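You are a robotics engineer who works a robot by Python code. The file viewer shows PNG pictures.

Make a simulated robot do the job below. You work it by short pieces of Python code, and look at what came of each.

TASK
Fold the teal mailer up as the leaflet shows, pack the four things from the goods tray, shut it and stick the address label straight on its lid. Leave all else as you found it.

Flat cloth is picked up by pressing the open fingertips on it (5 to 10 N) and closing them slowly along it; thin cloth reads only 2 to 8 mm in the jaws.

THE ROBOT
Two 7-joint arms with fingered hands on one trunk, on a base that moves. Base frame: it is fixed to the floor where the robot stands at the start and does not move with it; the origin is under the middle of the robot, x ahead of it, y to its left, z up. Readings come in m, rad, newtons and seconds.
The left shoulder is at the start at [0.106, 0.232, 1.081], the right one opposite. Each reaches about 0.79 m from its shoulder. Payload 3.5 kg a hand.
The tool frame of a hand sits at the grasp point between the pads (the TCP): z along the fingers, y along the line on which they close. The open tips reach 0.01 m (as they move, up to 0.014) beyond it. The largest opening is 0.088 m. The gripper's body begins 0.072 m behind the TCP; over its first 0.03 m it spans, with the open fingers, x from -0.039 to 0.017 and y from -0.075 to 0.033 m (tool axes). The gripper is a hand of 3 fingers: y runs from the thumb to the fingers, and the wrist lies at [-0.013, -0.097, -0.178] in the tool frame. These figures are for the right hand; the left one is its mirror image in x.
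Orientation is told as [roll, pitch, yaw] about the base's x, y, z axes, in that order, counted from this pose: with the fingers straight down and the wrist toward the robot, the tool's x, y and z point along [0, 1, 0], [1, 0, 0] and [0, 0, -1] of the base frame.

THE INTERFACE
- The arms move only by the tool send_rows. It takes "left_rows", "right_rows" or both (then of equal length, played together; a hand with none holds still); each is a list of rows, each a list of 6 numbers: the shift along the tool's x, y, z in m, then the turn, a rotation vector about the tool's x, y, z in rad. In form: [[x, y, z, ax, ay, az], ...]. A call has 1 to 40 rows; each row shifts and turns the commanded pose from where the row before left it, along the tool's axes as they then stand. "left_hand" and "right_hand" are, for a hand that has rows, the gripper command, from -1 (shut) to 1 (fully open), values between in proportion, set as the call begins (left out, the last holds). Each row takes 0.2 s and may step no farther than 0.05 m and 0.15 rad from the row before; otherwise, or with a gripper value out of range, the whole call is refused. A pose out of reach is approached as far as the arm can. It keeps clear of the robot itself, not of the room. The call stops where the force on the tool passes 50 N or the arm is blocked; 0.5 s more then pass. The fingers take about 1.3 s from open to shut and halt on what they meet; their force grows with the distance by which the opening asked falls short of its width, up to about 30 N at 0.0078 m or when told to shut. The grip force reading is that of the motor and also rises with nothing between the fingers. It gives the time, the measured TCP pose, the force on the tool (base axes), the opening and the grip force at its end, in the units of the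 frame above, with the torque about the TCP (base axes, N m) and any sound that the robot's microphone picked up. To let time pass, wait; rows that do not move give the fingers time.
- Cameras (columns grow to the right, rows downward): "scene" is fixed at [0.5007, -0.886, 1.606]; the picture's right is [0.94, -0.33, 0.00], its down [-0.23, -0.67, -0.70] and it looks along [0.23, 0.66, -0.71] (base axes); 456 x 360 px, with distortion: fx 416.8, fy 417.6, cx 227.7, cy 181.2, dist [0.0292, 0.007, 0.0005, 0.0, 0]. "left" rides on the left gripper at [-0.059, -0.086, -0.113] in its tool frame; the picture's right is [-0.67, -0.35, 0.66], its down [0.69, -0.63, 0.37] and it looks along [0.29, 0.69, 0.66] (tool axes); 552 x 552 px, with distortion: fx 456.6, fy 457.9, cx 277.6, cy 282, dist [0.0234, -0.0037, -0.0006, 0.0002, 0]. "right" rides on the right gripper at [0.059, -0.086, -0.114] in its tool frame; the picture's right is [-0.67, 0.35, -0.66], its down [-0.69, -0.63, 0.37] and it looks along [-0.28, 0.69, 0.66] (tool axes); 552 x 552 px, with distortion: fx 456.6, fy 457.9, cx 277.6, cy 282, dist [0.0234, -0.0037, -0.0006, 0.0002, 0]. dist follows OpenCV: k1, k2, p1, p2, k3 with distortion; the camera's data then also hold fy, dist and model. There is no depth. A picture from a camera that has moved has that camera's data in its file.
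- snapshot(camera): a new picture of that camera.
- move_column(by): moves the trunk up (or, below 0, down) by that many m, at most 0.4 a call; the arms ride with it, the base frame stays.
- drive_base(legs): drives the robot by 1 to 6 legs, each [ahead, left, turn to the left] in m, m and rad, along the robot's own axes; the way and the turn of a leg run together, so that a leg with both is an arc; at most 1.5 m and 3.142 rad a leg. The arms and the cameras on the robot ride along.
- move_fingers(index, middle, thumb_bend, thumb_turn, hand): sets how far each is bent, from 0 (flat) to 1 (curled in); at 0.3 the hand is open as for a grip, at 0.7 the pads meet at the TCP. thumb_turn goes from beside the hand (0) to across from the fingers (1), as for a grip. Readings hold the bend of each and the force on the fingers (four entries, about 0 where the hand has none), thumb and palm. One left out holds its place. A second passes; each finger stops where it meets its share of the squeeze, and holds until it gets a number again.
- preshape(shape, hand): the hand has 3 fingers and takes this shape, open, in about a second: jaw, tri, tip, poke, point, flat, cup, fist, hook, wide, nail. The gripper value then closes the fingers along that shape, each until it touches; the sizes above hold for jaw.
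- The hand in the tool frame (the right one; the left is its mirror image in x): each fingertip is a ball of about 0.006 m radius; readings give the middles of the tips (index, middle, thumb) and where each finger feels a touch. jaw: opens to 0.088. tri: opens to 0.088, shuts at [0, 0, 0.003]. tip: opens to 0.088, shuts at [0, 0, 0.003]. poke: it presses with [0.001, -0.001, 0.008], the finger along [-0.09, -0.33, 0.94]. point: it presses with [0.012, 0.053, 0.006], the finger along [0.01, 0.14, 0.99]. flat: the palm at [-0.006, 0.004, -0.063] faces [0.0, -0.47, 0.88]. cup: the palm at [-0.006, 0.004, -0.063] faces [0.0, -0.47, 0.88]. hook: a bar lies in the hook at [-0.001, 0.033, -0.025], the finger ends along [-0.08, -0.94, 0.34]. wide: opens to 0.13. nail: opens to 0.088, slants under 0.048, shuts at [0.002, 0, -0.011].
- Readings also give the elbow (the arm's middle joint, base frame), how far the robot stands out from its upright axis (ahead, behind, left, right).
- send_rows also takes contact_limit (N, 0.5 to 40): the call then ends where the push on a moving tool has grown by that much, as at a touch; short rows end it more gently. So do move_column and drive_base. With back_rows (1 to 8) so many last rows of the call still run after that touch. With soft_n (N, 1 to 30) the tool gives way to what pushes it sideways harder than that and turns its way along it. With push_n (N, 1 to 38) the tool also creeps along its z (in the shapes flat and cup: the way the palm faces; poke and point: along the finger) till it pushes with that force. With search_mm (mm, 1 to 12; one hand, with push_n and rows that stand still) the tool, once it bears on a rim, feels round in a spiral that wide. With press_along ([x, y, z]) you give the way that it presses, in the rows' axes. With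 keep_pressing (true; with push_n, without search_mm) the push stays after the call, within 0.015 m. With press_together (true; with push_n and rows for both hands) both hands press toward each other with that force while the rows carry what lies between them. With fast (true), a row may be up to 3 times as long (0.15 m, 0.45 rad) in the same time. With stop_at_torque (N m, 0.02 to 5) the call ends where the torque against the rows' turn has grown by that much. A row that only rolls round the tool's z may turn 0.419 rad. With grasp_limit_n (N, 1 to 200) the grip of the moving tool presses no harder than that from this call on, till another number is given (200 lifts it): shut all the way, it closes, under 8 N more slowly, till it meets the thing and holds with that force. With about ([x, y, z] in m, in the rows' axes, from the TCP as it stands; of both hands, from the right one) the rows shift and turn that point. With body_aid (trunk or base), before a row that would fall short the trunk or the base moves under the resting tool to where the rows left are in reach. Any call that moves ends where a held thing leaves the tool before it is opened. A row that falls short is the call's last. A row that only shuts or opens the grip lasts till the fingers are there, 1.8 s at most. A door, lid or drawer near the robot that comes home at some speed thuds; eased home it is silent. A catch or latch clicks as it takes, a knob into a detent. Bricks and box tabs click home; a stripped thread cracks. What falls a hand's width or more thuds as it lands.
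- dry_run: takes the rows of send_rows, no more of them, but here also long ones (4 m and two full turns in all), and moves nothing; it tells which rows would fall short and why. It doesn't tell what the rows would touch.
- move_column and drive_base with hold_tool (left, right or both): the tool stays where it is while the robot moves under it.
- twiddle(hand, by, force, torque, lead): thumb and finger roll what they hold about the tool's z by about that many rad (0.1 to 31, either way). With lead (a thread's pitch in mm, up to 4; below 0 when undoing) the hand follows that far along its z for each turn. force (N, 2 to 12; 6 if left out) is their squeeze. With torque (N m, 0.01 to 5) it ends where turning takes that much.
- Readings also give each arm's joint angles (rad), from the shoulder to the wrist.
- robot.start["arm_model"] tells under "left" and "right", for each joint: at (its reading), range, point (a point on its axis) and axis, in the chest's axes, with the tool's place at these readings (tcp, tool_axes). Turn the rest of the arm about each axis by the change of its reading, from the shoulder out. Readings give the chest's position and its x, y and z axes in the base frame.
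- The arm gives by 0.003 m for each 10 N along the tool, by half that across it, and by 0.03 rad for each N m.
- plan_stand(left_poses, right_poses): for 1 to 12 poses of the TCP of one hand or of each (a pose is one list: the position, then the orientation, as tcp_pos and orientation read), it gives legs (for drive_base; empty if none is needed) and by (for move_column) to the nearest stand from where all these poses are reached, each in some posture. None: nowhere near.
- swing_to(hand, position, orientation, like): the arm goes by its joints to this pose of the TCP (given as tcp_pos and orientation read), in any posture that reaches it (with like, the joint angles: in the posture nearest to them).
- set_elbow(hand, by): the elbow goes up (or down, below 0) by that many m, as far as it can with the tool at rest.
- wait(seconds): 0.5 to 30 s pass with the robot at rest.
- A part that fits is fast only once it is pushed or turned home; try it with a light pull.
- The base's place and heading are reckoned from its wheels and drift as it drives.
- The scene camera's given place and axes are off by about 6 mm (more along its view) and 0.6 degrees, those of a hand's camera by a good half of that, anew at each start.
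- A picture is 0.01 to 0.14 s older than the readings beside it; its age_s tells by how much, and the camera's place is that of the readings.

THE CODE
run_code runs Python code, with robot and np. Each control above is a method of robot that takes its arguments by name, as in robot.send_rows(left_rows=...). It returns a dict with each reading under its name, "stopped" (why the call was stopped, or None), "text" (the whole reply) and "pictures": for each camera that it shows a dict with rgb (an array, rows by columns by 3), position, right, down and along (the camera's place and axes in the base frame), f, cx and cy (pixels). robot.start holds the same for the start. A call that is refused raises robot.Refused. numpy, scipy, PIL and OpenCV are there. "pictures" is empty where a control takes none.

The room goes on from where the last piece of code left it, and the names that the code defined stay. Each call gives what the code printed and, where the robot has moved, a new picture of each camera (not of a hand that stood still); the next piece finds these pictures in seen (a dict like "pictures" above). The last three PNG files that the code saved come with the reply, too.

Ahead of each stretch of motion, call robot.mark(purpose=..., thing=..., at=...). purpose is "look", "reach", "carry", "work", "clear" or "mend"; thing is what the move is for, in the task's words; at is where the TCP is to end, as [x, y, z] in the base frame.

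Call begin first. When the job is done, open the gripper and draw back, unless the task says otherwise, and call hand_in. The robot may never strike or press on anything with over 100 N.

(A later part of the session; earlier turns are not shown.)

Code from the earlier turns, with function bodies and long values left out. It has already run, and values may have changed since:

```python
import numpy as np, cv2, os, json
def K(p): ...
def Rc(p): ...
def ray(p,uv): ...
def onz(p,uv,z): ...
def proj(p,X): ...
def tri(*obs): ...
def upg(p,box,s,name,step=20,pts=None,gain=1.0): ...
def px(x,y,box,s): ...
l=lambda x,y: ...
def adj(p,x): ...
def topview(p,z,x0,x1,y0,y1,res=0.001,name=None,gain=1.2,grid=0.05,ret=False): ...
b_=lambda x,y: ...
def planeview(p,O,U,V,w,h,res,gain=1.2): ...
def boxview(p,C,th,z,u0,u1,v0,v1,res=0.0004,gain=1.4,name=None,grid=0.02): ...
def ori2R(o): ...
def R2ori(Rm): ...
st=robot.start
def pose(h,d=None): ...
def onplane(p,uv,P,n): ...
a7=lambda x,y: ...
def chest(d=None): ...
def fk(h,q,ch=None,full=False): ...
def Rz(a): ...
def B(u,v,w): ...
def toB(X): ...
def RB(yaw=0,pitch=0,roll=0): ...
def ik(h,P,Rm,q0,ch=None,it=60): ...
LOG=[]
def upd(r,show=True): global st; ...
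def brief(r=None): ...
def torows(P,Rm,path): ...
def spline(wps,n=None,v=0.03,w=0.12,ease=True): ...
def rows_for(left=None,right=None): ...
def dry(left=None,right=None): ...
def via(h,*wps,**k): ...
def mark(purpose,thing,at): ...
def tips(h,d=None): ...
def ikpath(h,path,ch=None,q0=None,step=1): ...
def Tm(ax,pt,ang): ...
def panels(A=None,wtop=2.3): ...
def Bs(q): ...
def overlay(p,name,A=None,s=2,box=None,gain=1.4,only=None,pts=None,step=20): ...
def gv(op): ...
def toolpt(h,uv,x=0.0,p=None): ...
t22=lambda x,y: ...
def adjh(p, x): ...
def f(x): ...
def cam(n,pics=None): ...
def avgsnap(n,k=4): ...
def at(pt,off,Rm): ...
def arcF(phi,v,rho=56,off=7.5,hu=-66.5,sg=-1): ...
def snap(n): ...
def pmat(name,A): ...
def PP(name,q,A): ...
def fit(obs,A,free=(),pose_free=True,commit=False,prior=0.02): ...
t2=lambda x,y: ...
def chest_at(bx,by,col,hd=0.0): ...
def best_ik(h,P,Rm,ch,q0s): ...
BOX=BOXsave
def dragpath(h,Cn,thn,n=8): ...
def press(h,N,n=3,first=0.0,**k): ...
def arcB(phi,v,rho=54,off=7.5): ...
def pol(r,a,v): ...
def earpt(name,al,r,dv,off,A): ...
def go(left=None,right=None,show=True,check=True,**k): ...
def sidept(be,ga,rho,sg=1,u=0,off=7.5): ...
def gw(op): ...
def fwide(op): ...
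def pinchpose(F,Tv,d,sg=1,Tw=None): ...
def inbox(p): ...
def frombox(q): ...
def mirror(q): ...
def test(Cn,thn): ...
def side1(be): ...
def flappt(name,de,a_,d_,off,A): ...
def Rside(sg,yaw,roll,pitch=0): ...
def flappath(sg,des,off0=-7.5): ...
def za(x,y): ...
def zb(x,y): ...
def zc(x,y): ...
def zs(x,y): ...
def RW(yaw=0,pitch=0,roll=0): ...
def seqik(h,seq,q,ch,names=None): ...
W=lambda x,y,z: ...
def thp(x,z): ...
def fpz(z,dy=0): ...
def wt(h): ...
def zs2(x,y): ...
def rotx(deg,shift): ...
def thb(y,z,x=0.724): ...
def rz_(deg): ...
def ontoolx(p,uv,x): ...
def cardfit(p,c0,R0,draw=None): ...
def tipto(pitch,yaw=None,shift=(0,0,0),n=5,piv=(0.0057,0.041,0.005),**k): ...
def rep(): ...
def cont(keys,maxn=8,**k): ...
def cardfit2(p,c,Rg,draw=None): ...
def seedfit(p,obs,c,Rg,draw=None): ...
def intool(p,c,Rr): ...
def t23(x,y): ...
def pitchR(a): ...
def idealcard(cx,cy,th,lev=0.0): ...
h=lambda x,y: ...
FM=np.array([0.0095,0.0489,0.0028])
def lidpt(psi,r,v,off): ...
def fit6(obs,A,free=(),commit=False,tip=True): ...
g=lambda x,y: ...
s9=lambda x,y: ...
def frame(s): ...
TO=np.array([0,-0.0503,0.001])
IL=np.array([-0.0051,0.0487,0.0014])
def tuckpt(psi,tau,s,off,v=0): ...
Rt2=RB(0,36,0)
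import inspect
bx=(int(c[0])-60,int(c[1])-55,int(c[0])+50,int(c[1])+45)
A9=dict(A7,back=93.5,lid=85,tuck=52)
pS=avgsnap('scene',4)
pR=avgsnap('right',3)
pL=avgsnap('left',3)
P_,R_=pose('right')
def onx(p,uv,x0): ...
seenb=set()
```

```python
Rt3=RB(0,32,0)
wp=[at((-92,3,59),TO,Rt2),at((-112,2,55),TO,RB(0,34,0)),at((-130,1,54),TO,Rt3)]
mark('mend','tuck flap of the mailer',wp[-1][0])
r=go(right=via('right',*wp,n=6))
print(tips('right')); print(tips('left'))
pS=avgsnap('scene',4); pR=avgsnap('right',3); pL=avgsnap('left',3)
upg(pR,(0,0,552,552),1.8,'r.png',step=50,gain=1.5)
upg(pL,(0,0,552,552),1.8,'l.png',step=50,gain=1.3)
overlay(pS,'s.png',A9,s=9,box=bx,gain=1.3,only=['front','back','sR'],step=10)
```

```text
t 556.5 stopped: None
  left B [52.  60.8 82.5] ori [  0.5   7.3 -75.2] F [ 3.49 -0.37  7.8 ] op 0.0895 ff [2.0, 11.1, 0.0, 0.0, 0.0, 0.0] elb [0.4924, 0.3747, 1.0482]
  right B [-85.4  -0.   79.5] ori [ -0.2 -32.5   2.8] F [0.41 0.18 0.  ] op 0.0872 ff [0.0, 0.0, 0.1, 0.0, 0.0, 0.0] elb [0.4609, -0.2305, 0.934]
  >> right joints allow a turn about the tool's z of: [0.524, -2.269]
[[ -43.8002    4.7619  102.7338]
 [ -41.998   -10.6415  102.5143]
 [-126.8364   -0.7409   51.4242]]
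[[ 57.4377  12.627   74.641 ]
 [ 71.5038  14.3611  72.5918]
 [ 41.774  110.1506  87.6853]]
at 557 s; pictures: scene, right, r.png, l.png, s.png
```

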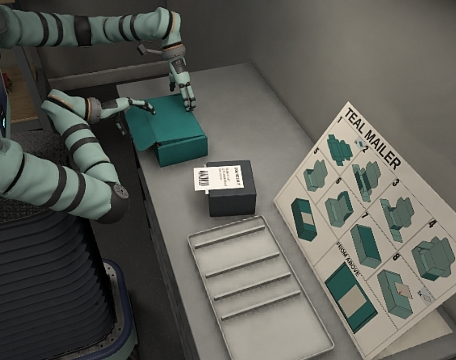

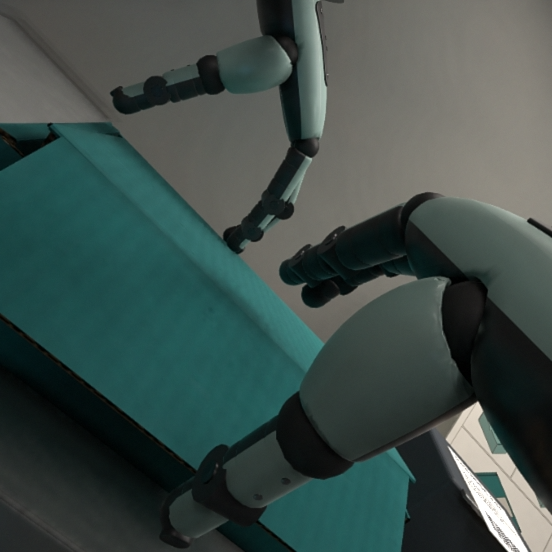

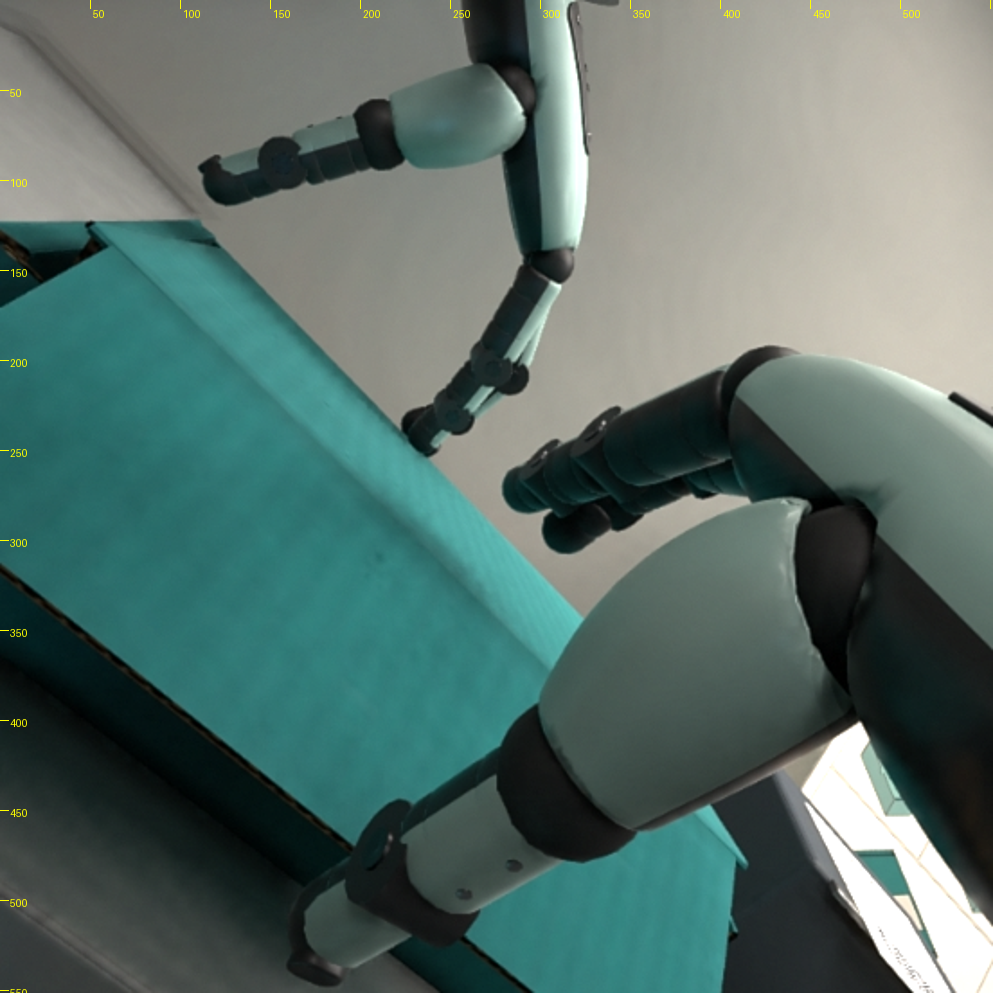

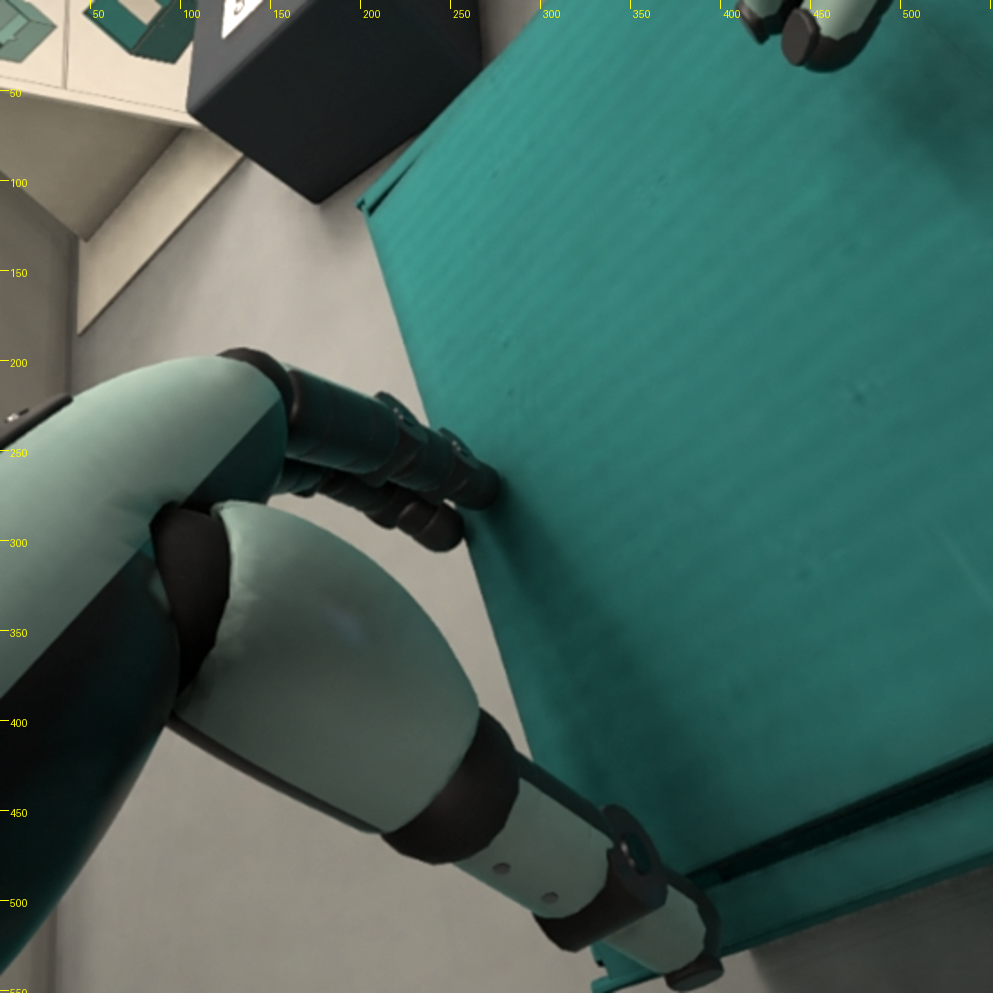

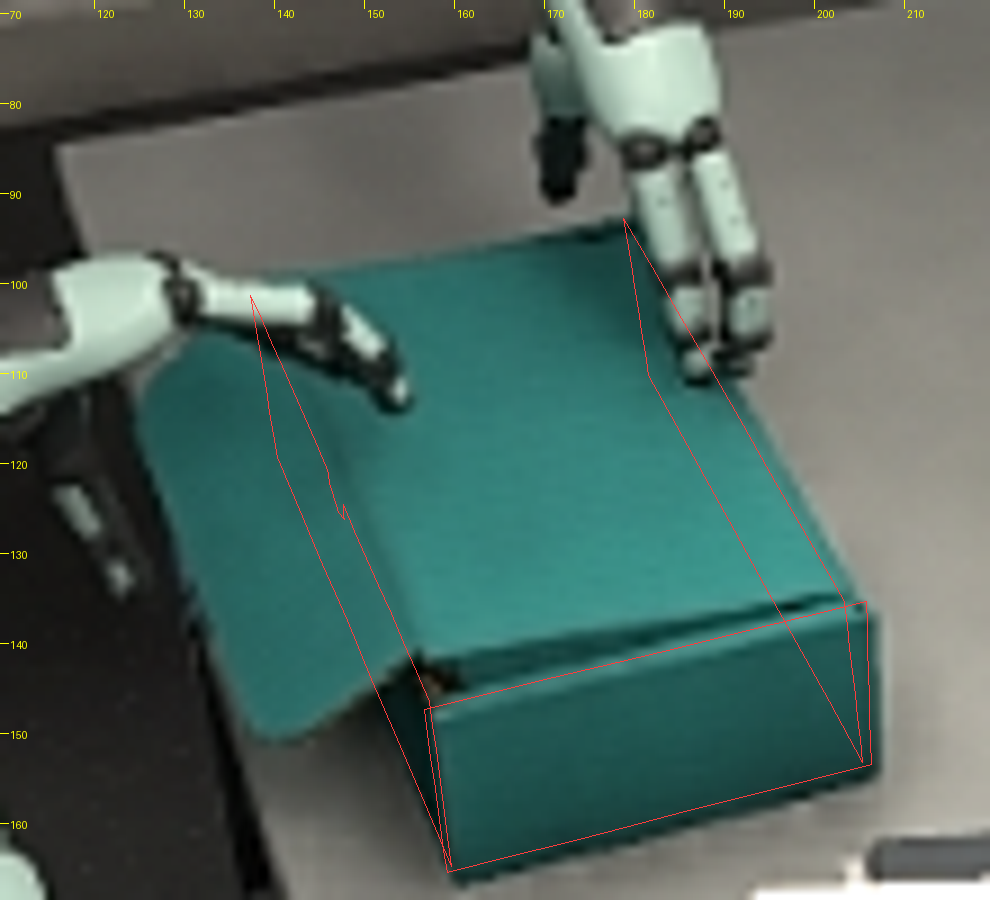

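```python
G=lambda x,y:(x/1.8-0.5,y/1.8-0.5)
S9=lambda x,y:(bx[0]+x/9-0.5,bx[1]+y/9-0.5)
edge=[(317,-80,1.15),(317,80,1.15)]; crease=[(258,-96,0),(258,96,0)]
obs=[(pR,'tuck',edge,G(2,568)),(pR,'tuck',edge,G(180,708)),(pR,'tuck',edge,G(350,848)),(pR,'tuck',edge,G(520,985)),
     (pR,'lid',crease,G(150,280)),(pR,'lid',crease,G(350,480)),(pR,'lid',crease,G(540,660)),
     (pR,'lid',(258,101.5,0),G(92,224)),(pR,'lid',(258,-101.5,0),G(746,866)),(pR,'lid',(131,101.5,0),G(218,246)),
     (pL,'lid',(131,-101.5,0),G(368,216)),
     (pR,'front',[(-66.5,-100,0),(-66.5,100,0)],G(2,660)),(pR,'front',[(-66.5,-100,0),(-66.5,100,0)],G(280,872)),
     (pS,'lid',(258,-101.5,0),S9(418,655)),(pS,'sR',(67.5,-112.5,0),S9(877,772)),(pS,'sR',(-67.5,-112.5,0),S9(453,885))]
A10=fit6(obs,dict(A9,lid=80,tuck=30),free=('lid','tuck','back'),tip=False)
overlay(pR,'r.png',A10,s=1.8,gain=1.7,only=['lid','tuck','front','back'],step=50)
print(PP('tuck',(317,0,1.15),A10),PP('tuck',(258,0,1.15),A10),PP('lid',(131,0,1.15),A10))
```

```text
shift [ 6.02 -0.31  0.04] tip 0.0 {'lid': np.float64(78.3), 'tuck': np.float64(34.6), 'back': np.float64(94.8)} res [ 0.4  0.8 -0.7 -0.6  0.5 -1.3  1.  -0.7 -0.2 -0.7 -1.4 -0.1  3.9  1.2 -0.5  1.   0.4  2.2 -2.1  1.8 -0.7  1.8 -1.2]
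[-117.2642    0.       53.7931] [-64.9788   0.      81.1287] [61.1696  0.     65.7267]
at 557 s; pictures: r.png
```

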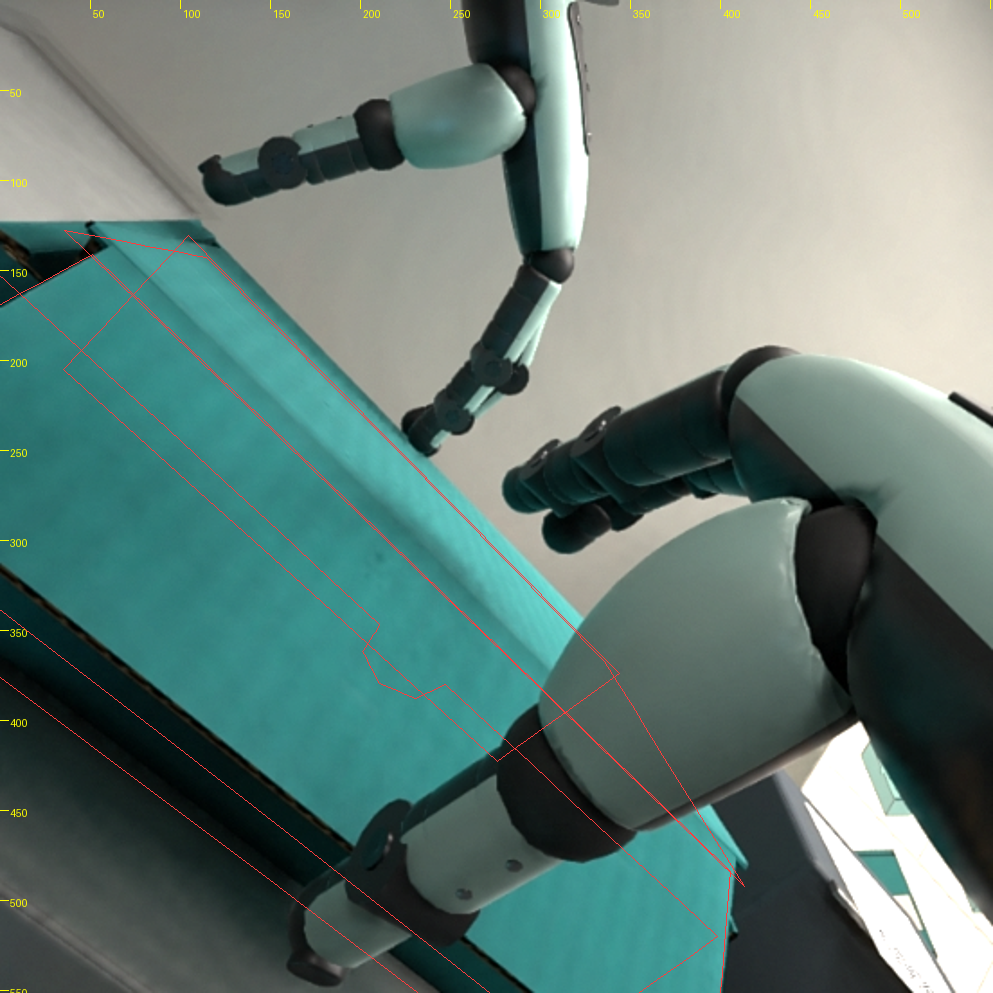

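```python
A10=fit6(obs,dict(A9,lid=80,tuck=30),free=('lid','tuck','back'),tip=False,commit=True)
print(tips('right'),tips('left'))
wp=[at((u,0,w),TO,Rt3) for u,w in [(-124,50.5),(-113,53.5),(-100,60),(-85,70)]]
mark('work','tuck flap of the mailer',wp[-1][0])
r=go(right=via('right',*wp,n=14),contact_limit=12)
print(tips('right')); print(tips('left')); print(st['right_force'],st['left_force'],st.get('right_touch'),st.get('left_touch'))
def look3():
    global pS,pR,pL
    pS=avgsnap('scene',4); pR=avgsnap('right',3); pL=avgsnap('left',3)
    upg(pR,(0,0,552,552),1.8,'r.png',step=50,gain=1.7)
    upg(pL,(0,0,552,552),1.8,'l.png',step=50,gain=1.3)
    overlay(pS,'s.png',A10,s=9,box=bx,gain=1.3,only=['front','back','sR'],step=10)
look3()
```

```text
shift [ 6.02 -0.31  0.04] tip 0.0 {'lid': np.float64(78.3), 'tuck': np.float64(34.6), 'back': np.float64(94.8)} res [ 0.4  0.8 -0.7 -0.6  0.5 -1.3  1.  -0.7 -0.2 -0.7 -1.4 -0.1  3.9  1.2 -0.5  1.   0.4  2.2 -2.1  1.8 -0.7  1.8 -1.2]
[[ -49.7989    5.4011  102.7338]
 [ -48.0081  -10.0036  102.5143]
 [-132.8392   -0.0406   51.4242]] [[ 51.4447  13.1918  74.641 ]
 [ 65.5121  14.9155  72.5918]
 [ 35.8528 110.7268  87.6853]]
t 559.8 stopped: None
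  left B [46.  61.5 83. ] ori [  0.2   7.4 -75.5] F [ 3.07 -0.65  6.7 ] op 0.0856 ff [6.2, 1.3, 0.0, 0.0, 0.0, 0.1] elb [0.4932, 0.3737, 1.0475]
  right B [-45.    0.5 100.1] ori [  0.  -32.1   2.7] F [0.  0.  0.1] op 0.0872 ff [0.0, 0.0, 0.1, 0.0, 0.0, 0.0] elb [0.4944, -0.2347, 0.9674]
  >> right joints allow a turn about the tool's z of: [0.524, -1.92]
[[ -3.17     5.2086 123.0121]
 [ -1.3719 -10.1944 122.7391]
 [-86.6147  -0.1536  72.3545]]
[[ 49.1953  21.5967  73.7955]
 [ 65.1653  15.036   72.9869]
 [ 36.0032 110.9755  88.2339]]
[0.0, 0.0, 0.1] [3.1, -0.5, 6.7] None [[-0.0073, 0.0443, 0.0095], [0.0054, 0.0532, 0.0098], None]
at 560 s; pictures: scene, right, left, r.png, l.png, s.png
```

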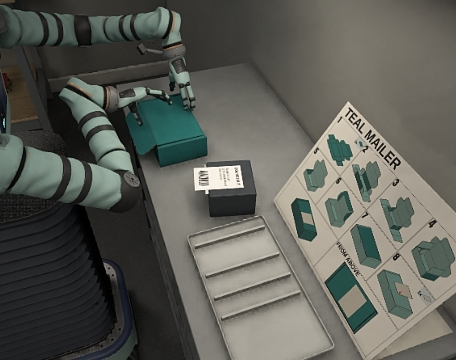

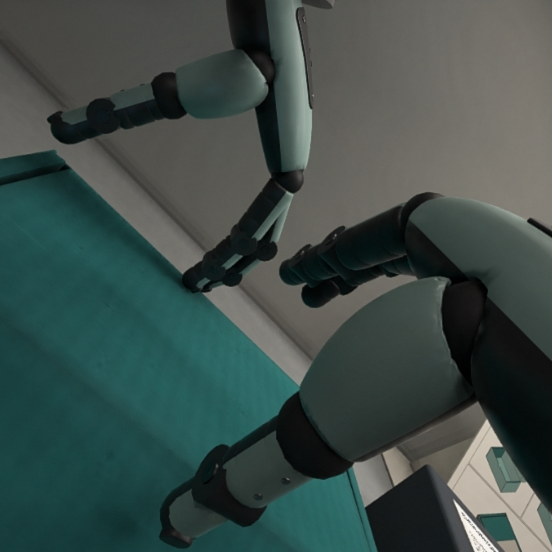

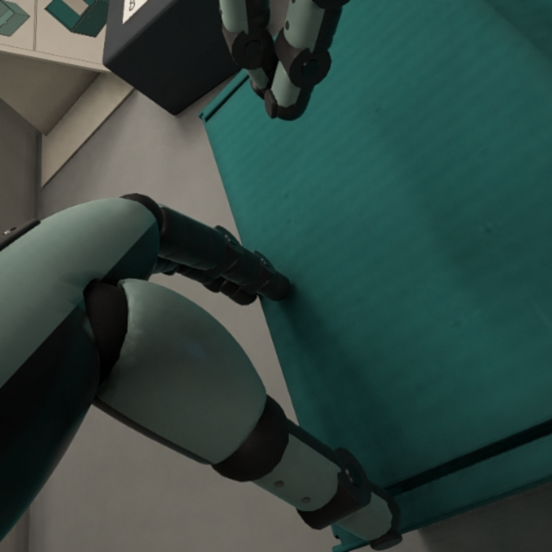

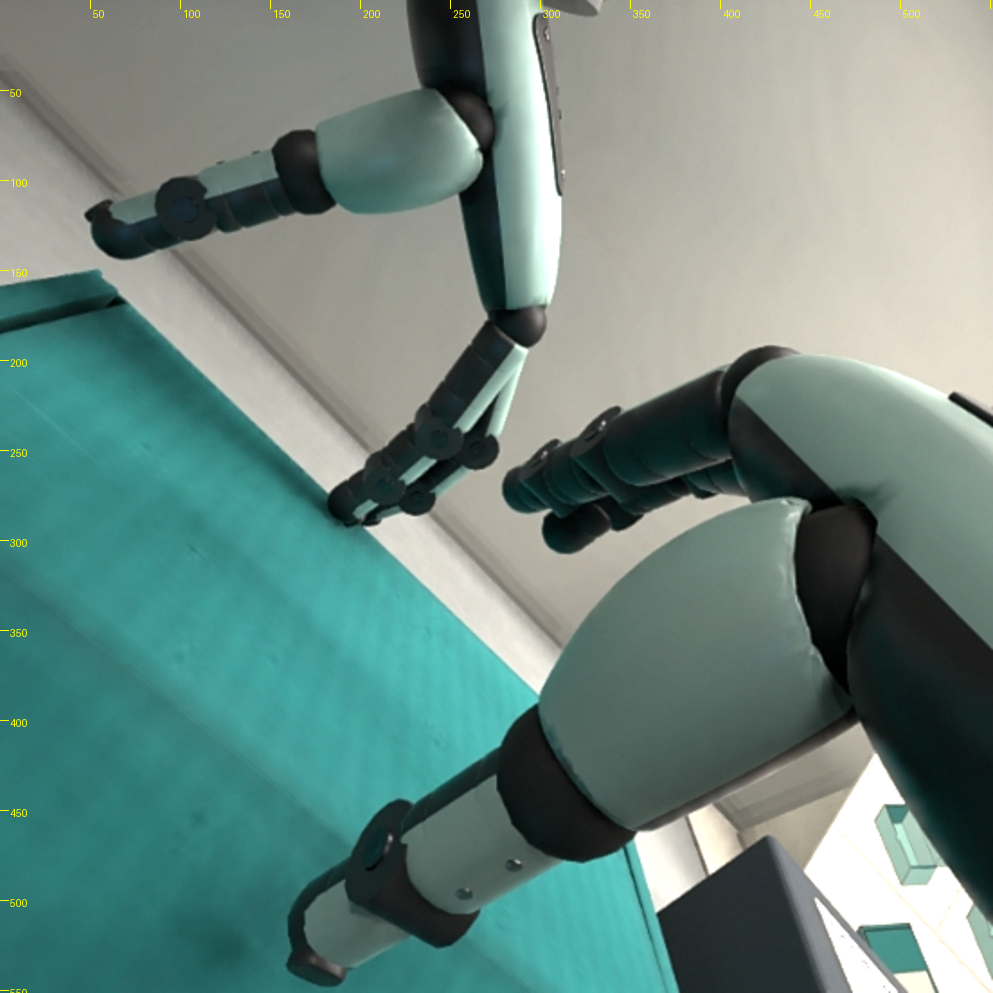

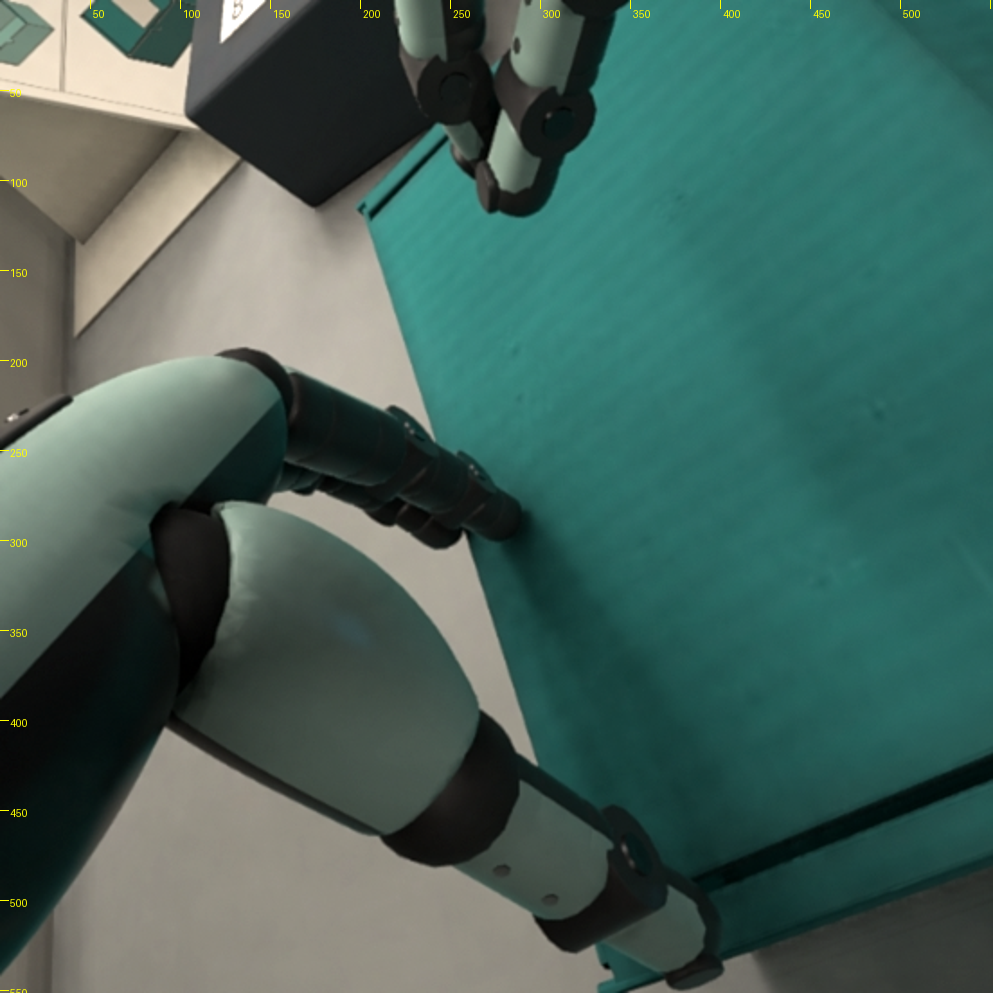

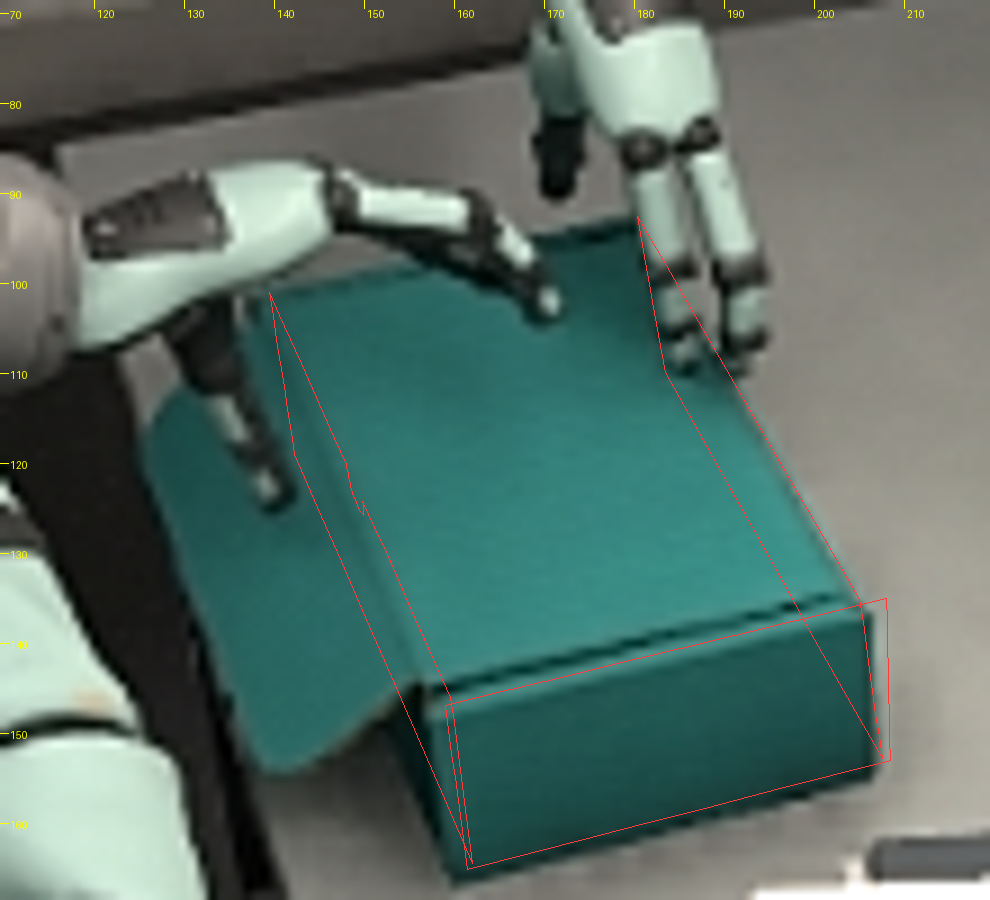

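```python
BOX['C']=BOX['C']-Rz(BOX['th'])@np.array([0.0015,0,0])
PL,RL=pose('left'); print(IL,FM)
RL2=Rside(1,78,0,-8)
lw=[at((54,12,79),IL,RL2),at((63,8,79),IL,RL2),at((66,5,75.5),IL,RL2)]
rw=[at((-108,0,77),TO,Rt3),at((-130,0,68),TO,Rt3),at((-135,0,52),TO,Rt3)]
mark('mend','tuck flap of the mailer',rw[-1][0])
r=go(left=via('left',*lw,n=7),right=via('right',*rw,n=7))
print(tips('left'),tips('right'))
r=press('left',8,n=4)
print(tips('left'),st.get('left_touch'),st['left_force'])
look3()
```

```text
[-0.0051  0.0487  0.0014] [0.0095 0.0489 0.0028]
t 562.5 stopped: None
  left B [58.3 53.  83.3] ori [ -0.3   8.2 -75.7] F [-1.89  2.29  7.3 ] op 0.0843 ff [7.7, 0.0, 0.0, 0.1, 0.0, 0.0] elb [0.5036, 0.3587, 1.0513]
  right B [-92.1  -2.3  79.6] ori [  0.1 -31.6   2.8] F [-0.63 -0.67 -0.2 ] op 0.0872 ff [0.0, 0.0, 0.1, 0.1, 0.1, 0.0] elb [0.4633, -0.2353, 0.9322]
  >> left joints allow a turn about the tool's z of: [1.396, -2.094] | right joints allow a turn about the tool's z of: [0.524, -2.269]
[[ 61.5987  15.5858  73.7055]
 [ 77.2175   6.5711  72.5224]
 [ 48.5041 102.4014  89.2372]] [[ -50.066     2.5157  102.1431]
 [ -48.2389  -12.8831  101.8274]
 [-133.9521   -2.9325   52.229 ]]
t 563.8 stopped: None
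  left B [59.6 53.1 83.2] ori [ -0.2   8.3 -75.5] F [-0.26  2.92  8.  ] op 0.0851 ff [7.2, 0.0, 0.0, 0.0, 0.0, 0.1] elb [0.5036, 0.3587, 1.0513]
  right B [-91.9  -1.9  79.4] ori [  0.1 -31.6   2.8] F [-1.12 -0.35  0.3 ] op 0.0872 ff [0.0, 0.0, 0.1, 0.0, 0.0, 0.0] elb [0.4613, -0.2339, 0.9346]
  >> left joints allow a turn about the tool's z of: [1.396, -2.094]
[[ 62.9987  13.0911  73.2922]
 [ 78.7129   6.7938  72.3823]
 [ 49.6173 102.4929  89.1879]] [[-0.0076, 0.046, 0.0093], None, None] [-0.4, 2.9, 8.0]
at 564 s; pictures: scene, right, left, r.png, l.png, s.png
```

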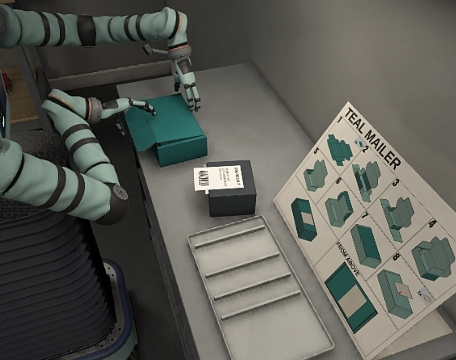

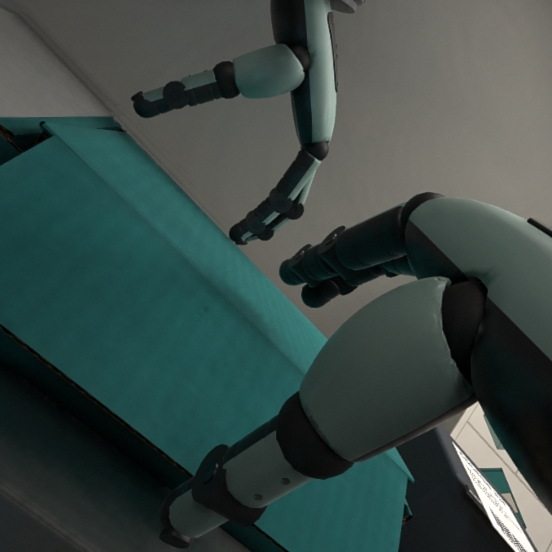

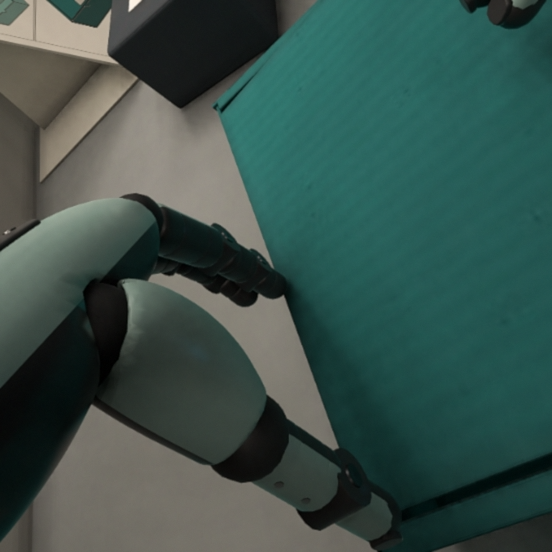

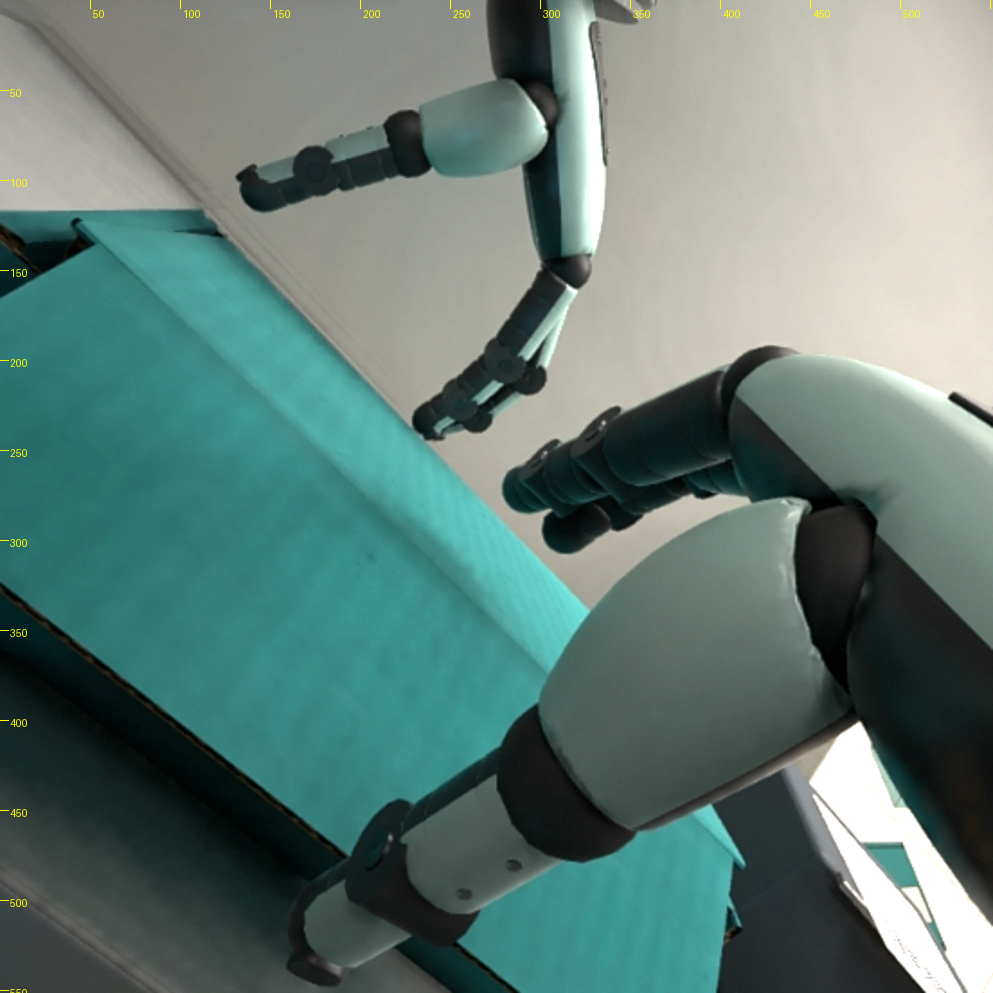

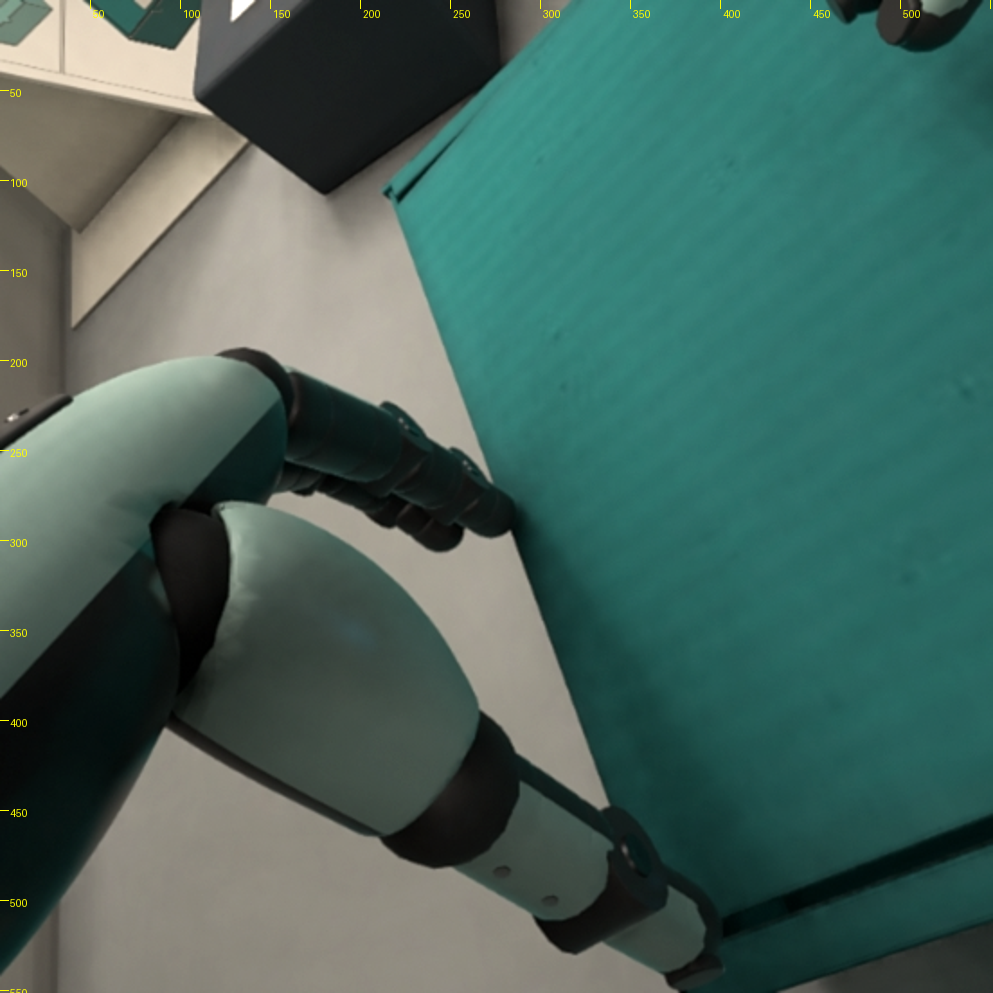

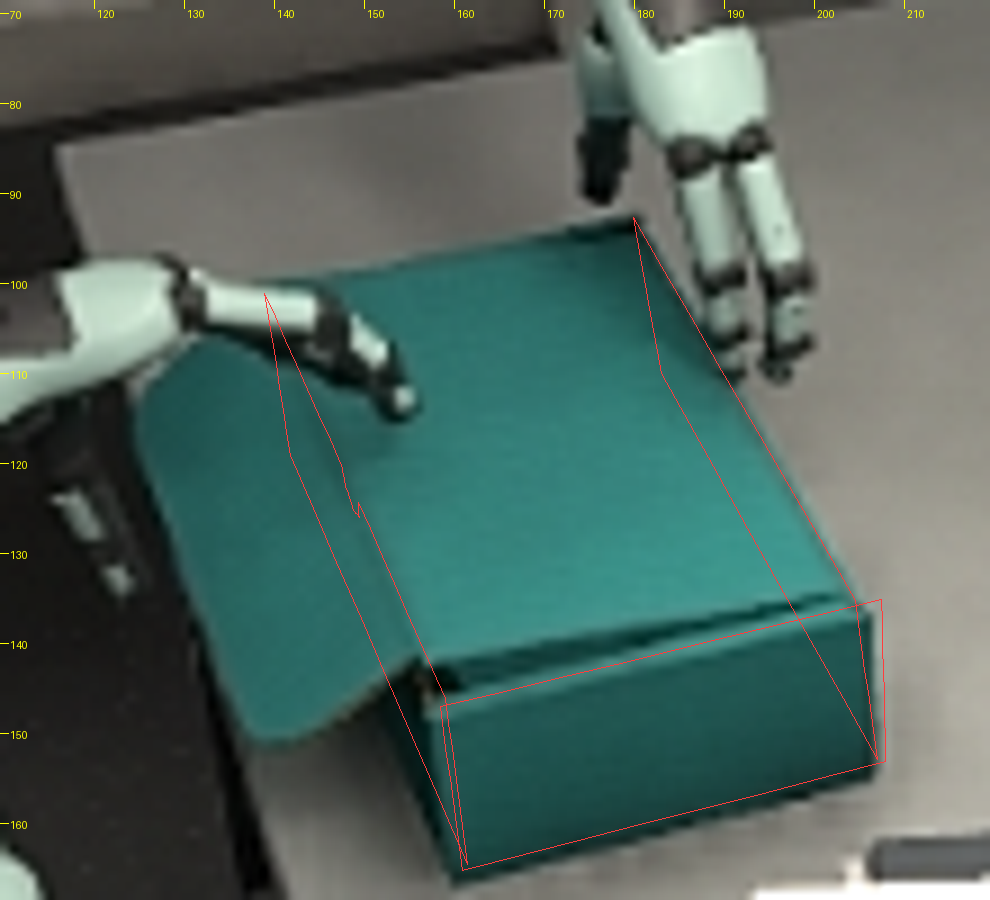

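```python
def plane(p,a,b):
    n=np.cross(ray(p,a),ray(p,b)); n/=np.linalg.norm(n); return n,n@np.array(p['position'])
def line_at_v(pls,v=0):
    ev=Rz(BOX['th'])[:,1]
    A_=np.array([n for n,_ in pls]+[ev]); b_=np.array([d for _,d in pls]+[ev@B(0,v,0)])
    return toB(np.linalg.lstsq(A_,b_,rcond=None)[0])
print(line_at_v([plane(pR,G(2,588),G(515,990)),plane(pS,S9(137,445),S9(243,720))]))
P_,R_=pose('right'); T3=P_+np.array(st['right_fingertips'])@R_.T
print((proj(pS,T3)-np.array(bx[:2])+.5)*9, (proj(pR,T3)+.5)*1.8)
P_,R_=pose('left'); T3=P_+np.array(st['left_fingertips'])@R_.T
print((proj(pS,T3)-np.array(bx[:2])+.5)*9, (proj(pR,T3)+.5)*1.8,(proj(pL,T3)+.5)*1.8)
print(line_at_v([plane(pR,G(228,236),G(585,605)),plane(pL,G(398,203),G(608,803))]))
```

```text
[-119.4119   -0.       52.1619]
[[381.5391 370.1154]
 [400.932  397.8154]
 [135.9639 574.741 ]] [[535.0231 496.0203]
 [576.8853 540.1801]
 [347.435  944.0465]]
[[731.5289 352.4798]
 [785.0492 355.214 ]
 [603.5448 172.8541]] [[429.1887 423.0098]
 [440.5169 426.2356]
 [261.7643 188.5115]] [[494.9966 504.7504]
 [439.0646 520.0369]
 [679.3334 929.3131]]
[63.7532  0.     67.7458]
at 564 s; pictures: none, as the robot has not moved
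```

```python
wp=[at((u,2,w),TO,Rt3) for u,w in [(-129,44.5),(-121,43.5),(-109,48),(-97,56),(-85,65)]]
mark('work','tuck flap of the mailer',wp[-1][0])
r=go(right=via('right',*wp,n=14),contact_limit=12)
print(tips('right')); print(tips('left')); print(st['right_force'],st['left_force'],st.get('right_touch'),st.get('left_touch'))
look3()
```

```text
t 567.1 stopped: None
  left B [61.4 53.2 84.4] ori [ -0.1   7.9 -75.1] F [3.43 0.43 6.3 ] op 0.0854 ff [7.2, 0.1, 0.0, 0.1, 0.0, 0.0] elb [0.5036, 0.3587, 1.0513]
  right B [-44.3   3.3  92.4] ori [ -0.1 -31.8   2.8] F [-2.81 -0.06  0.  ] op 0.084 ff [0.0, 0.0, 0.1, 0.0, 3.6, 0.0] elb [0.494, -0.2335, 0.9629]
  >> right joints allow a turn about the tool's z of: [0.524, -1.92]
[[ -2.3232   8.1271 115.0946]
 [ -0.5119  -7.2746 114.8386]
 [-84.5084   3.5001  65.0904]]
[[ 64.5924  12.7315  74.8749]
 [ 80.8692   6.977   73.9056]
 [ 51.076  102.569   90.0865]]
[-2.8, -0.2, 0.0] [3.4, 0.6, 6.3] [None, None, [0.0001, -0.0407, -0.0023]] [[-0.0087, 0.0451, 0.0091], None, None]
at 567 s; pictures: scene, right, r.png, l.png, s.png
```

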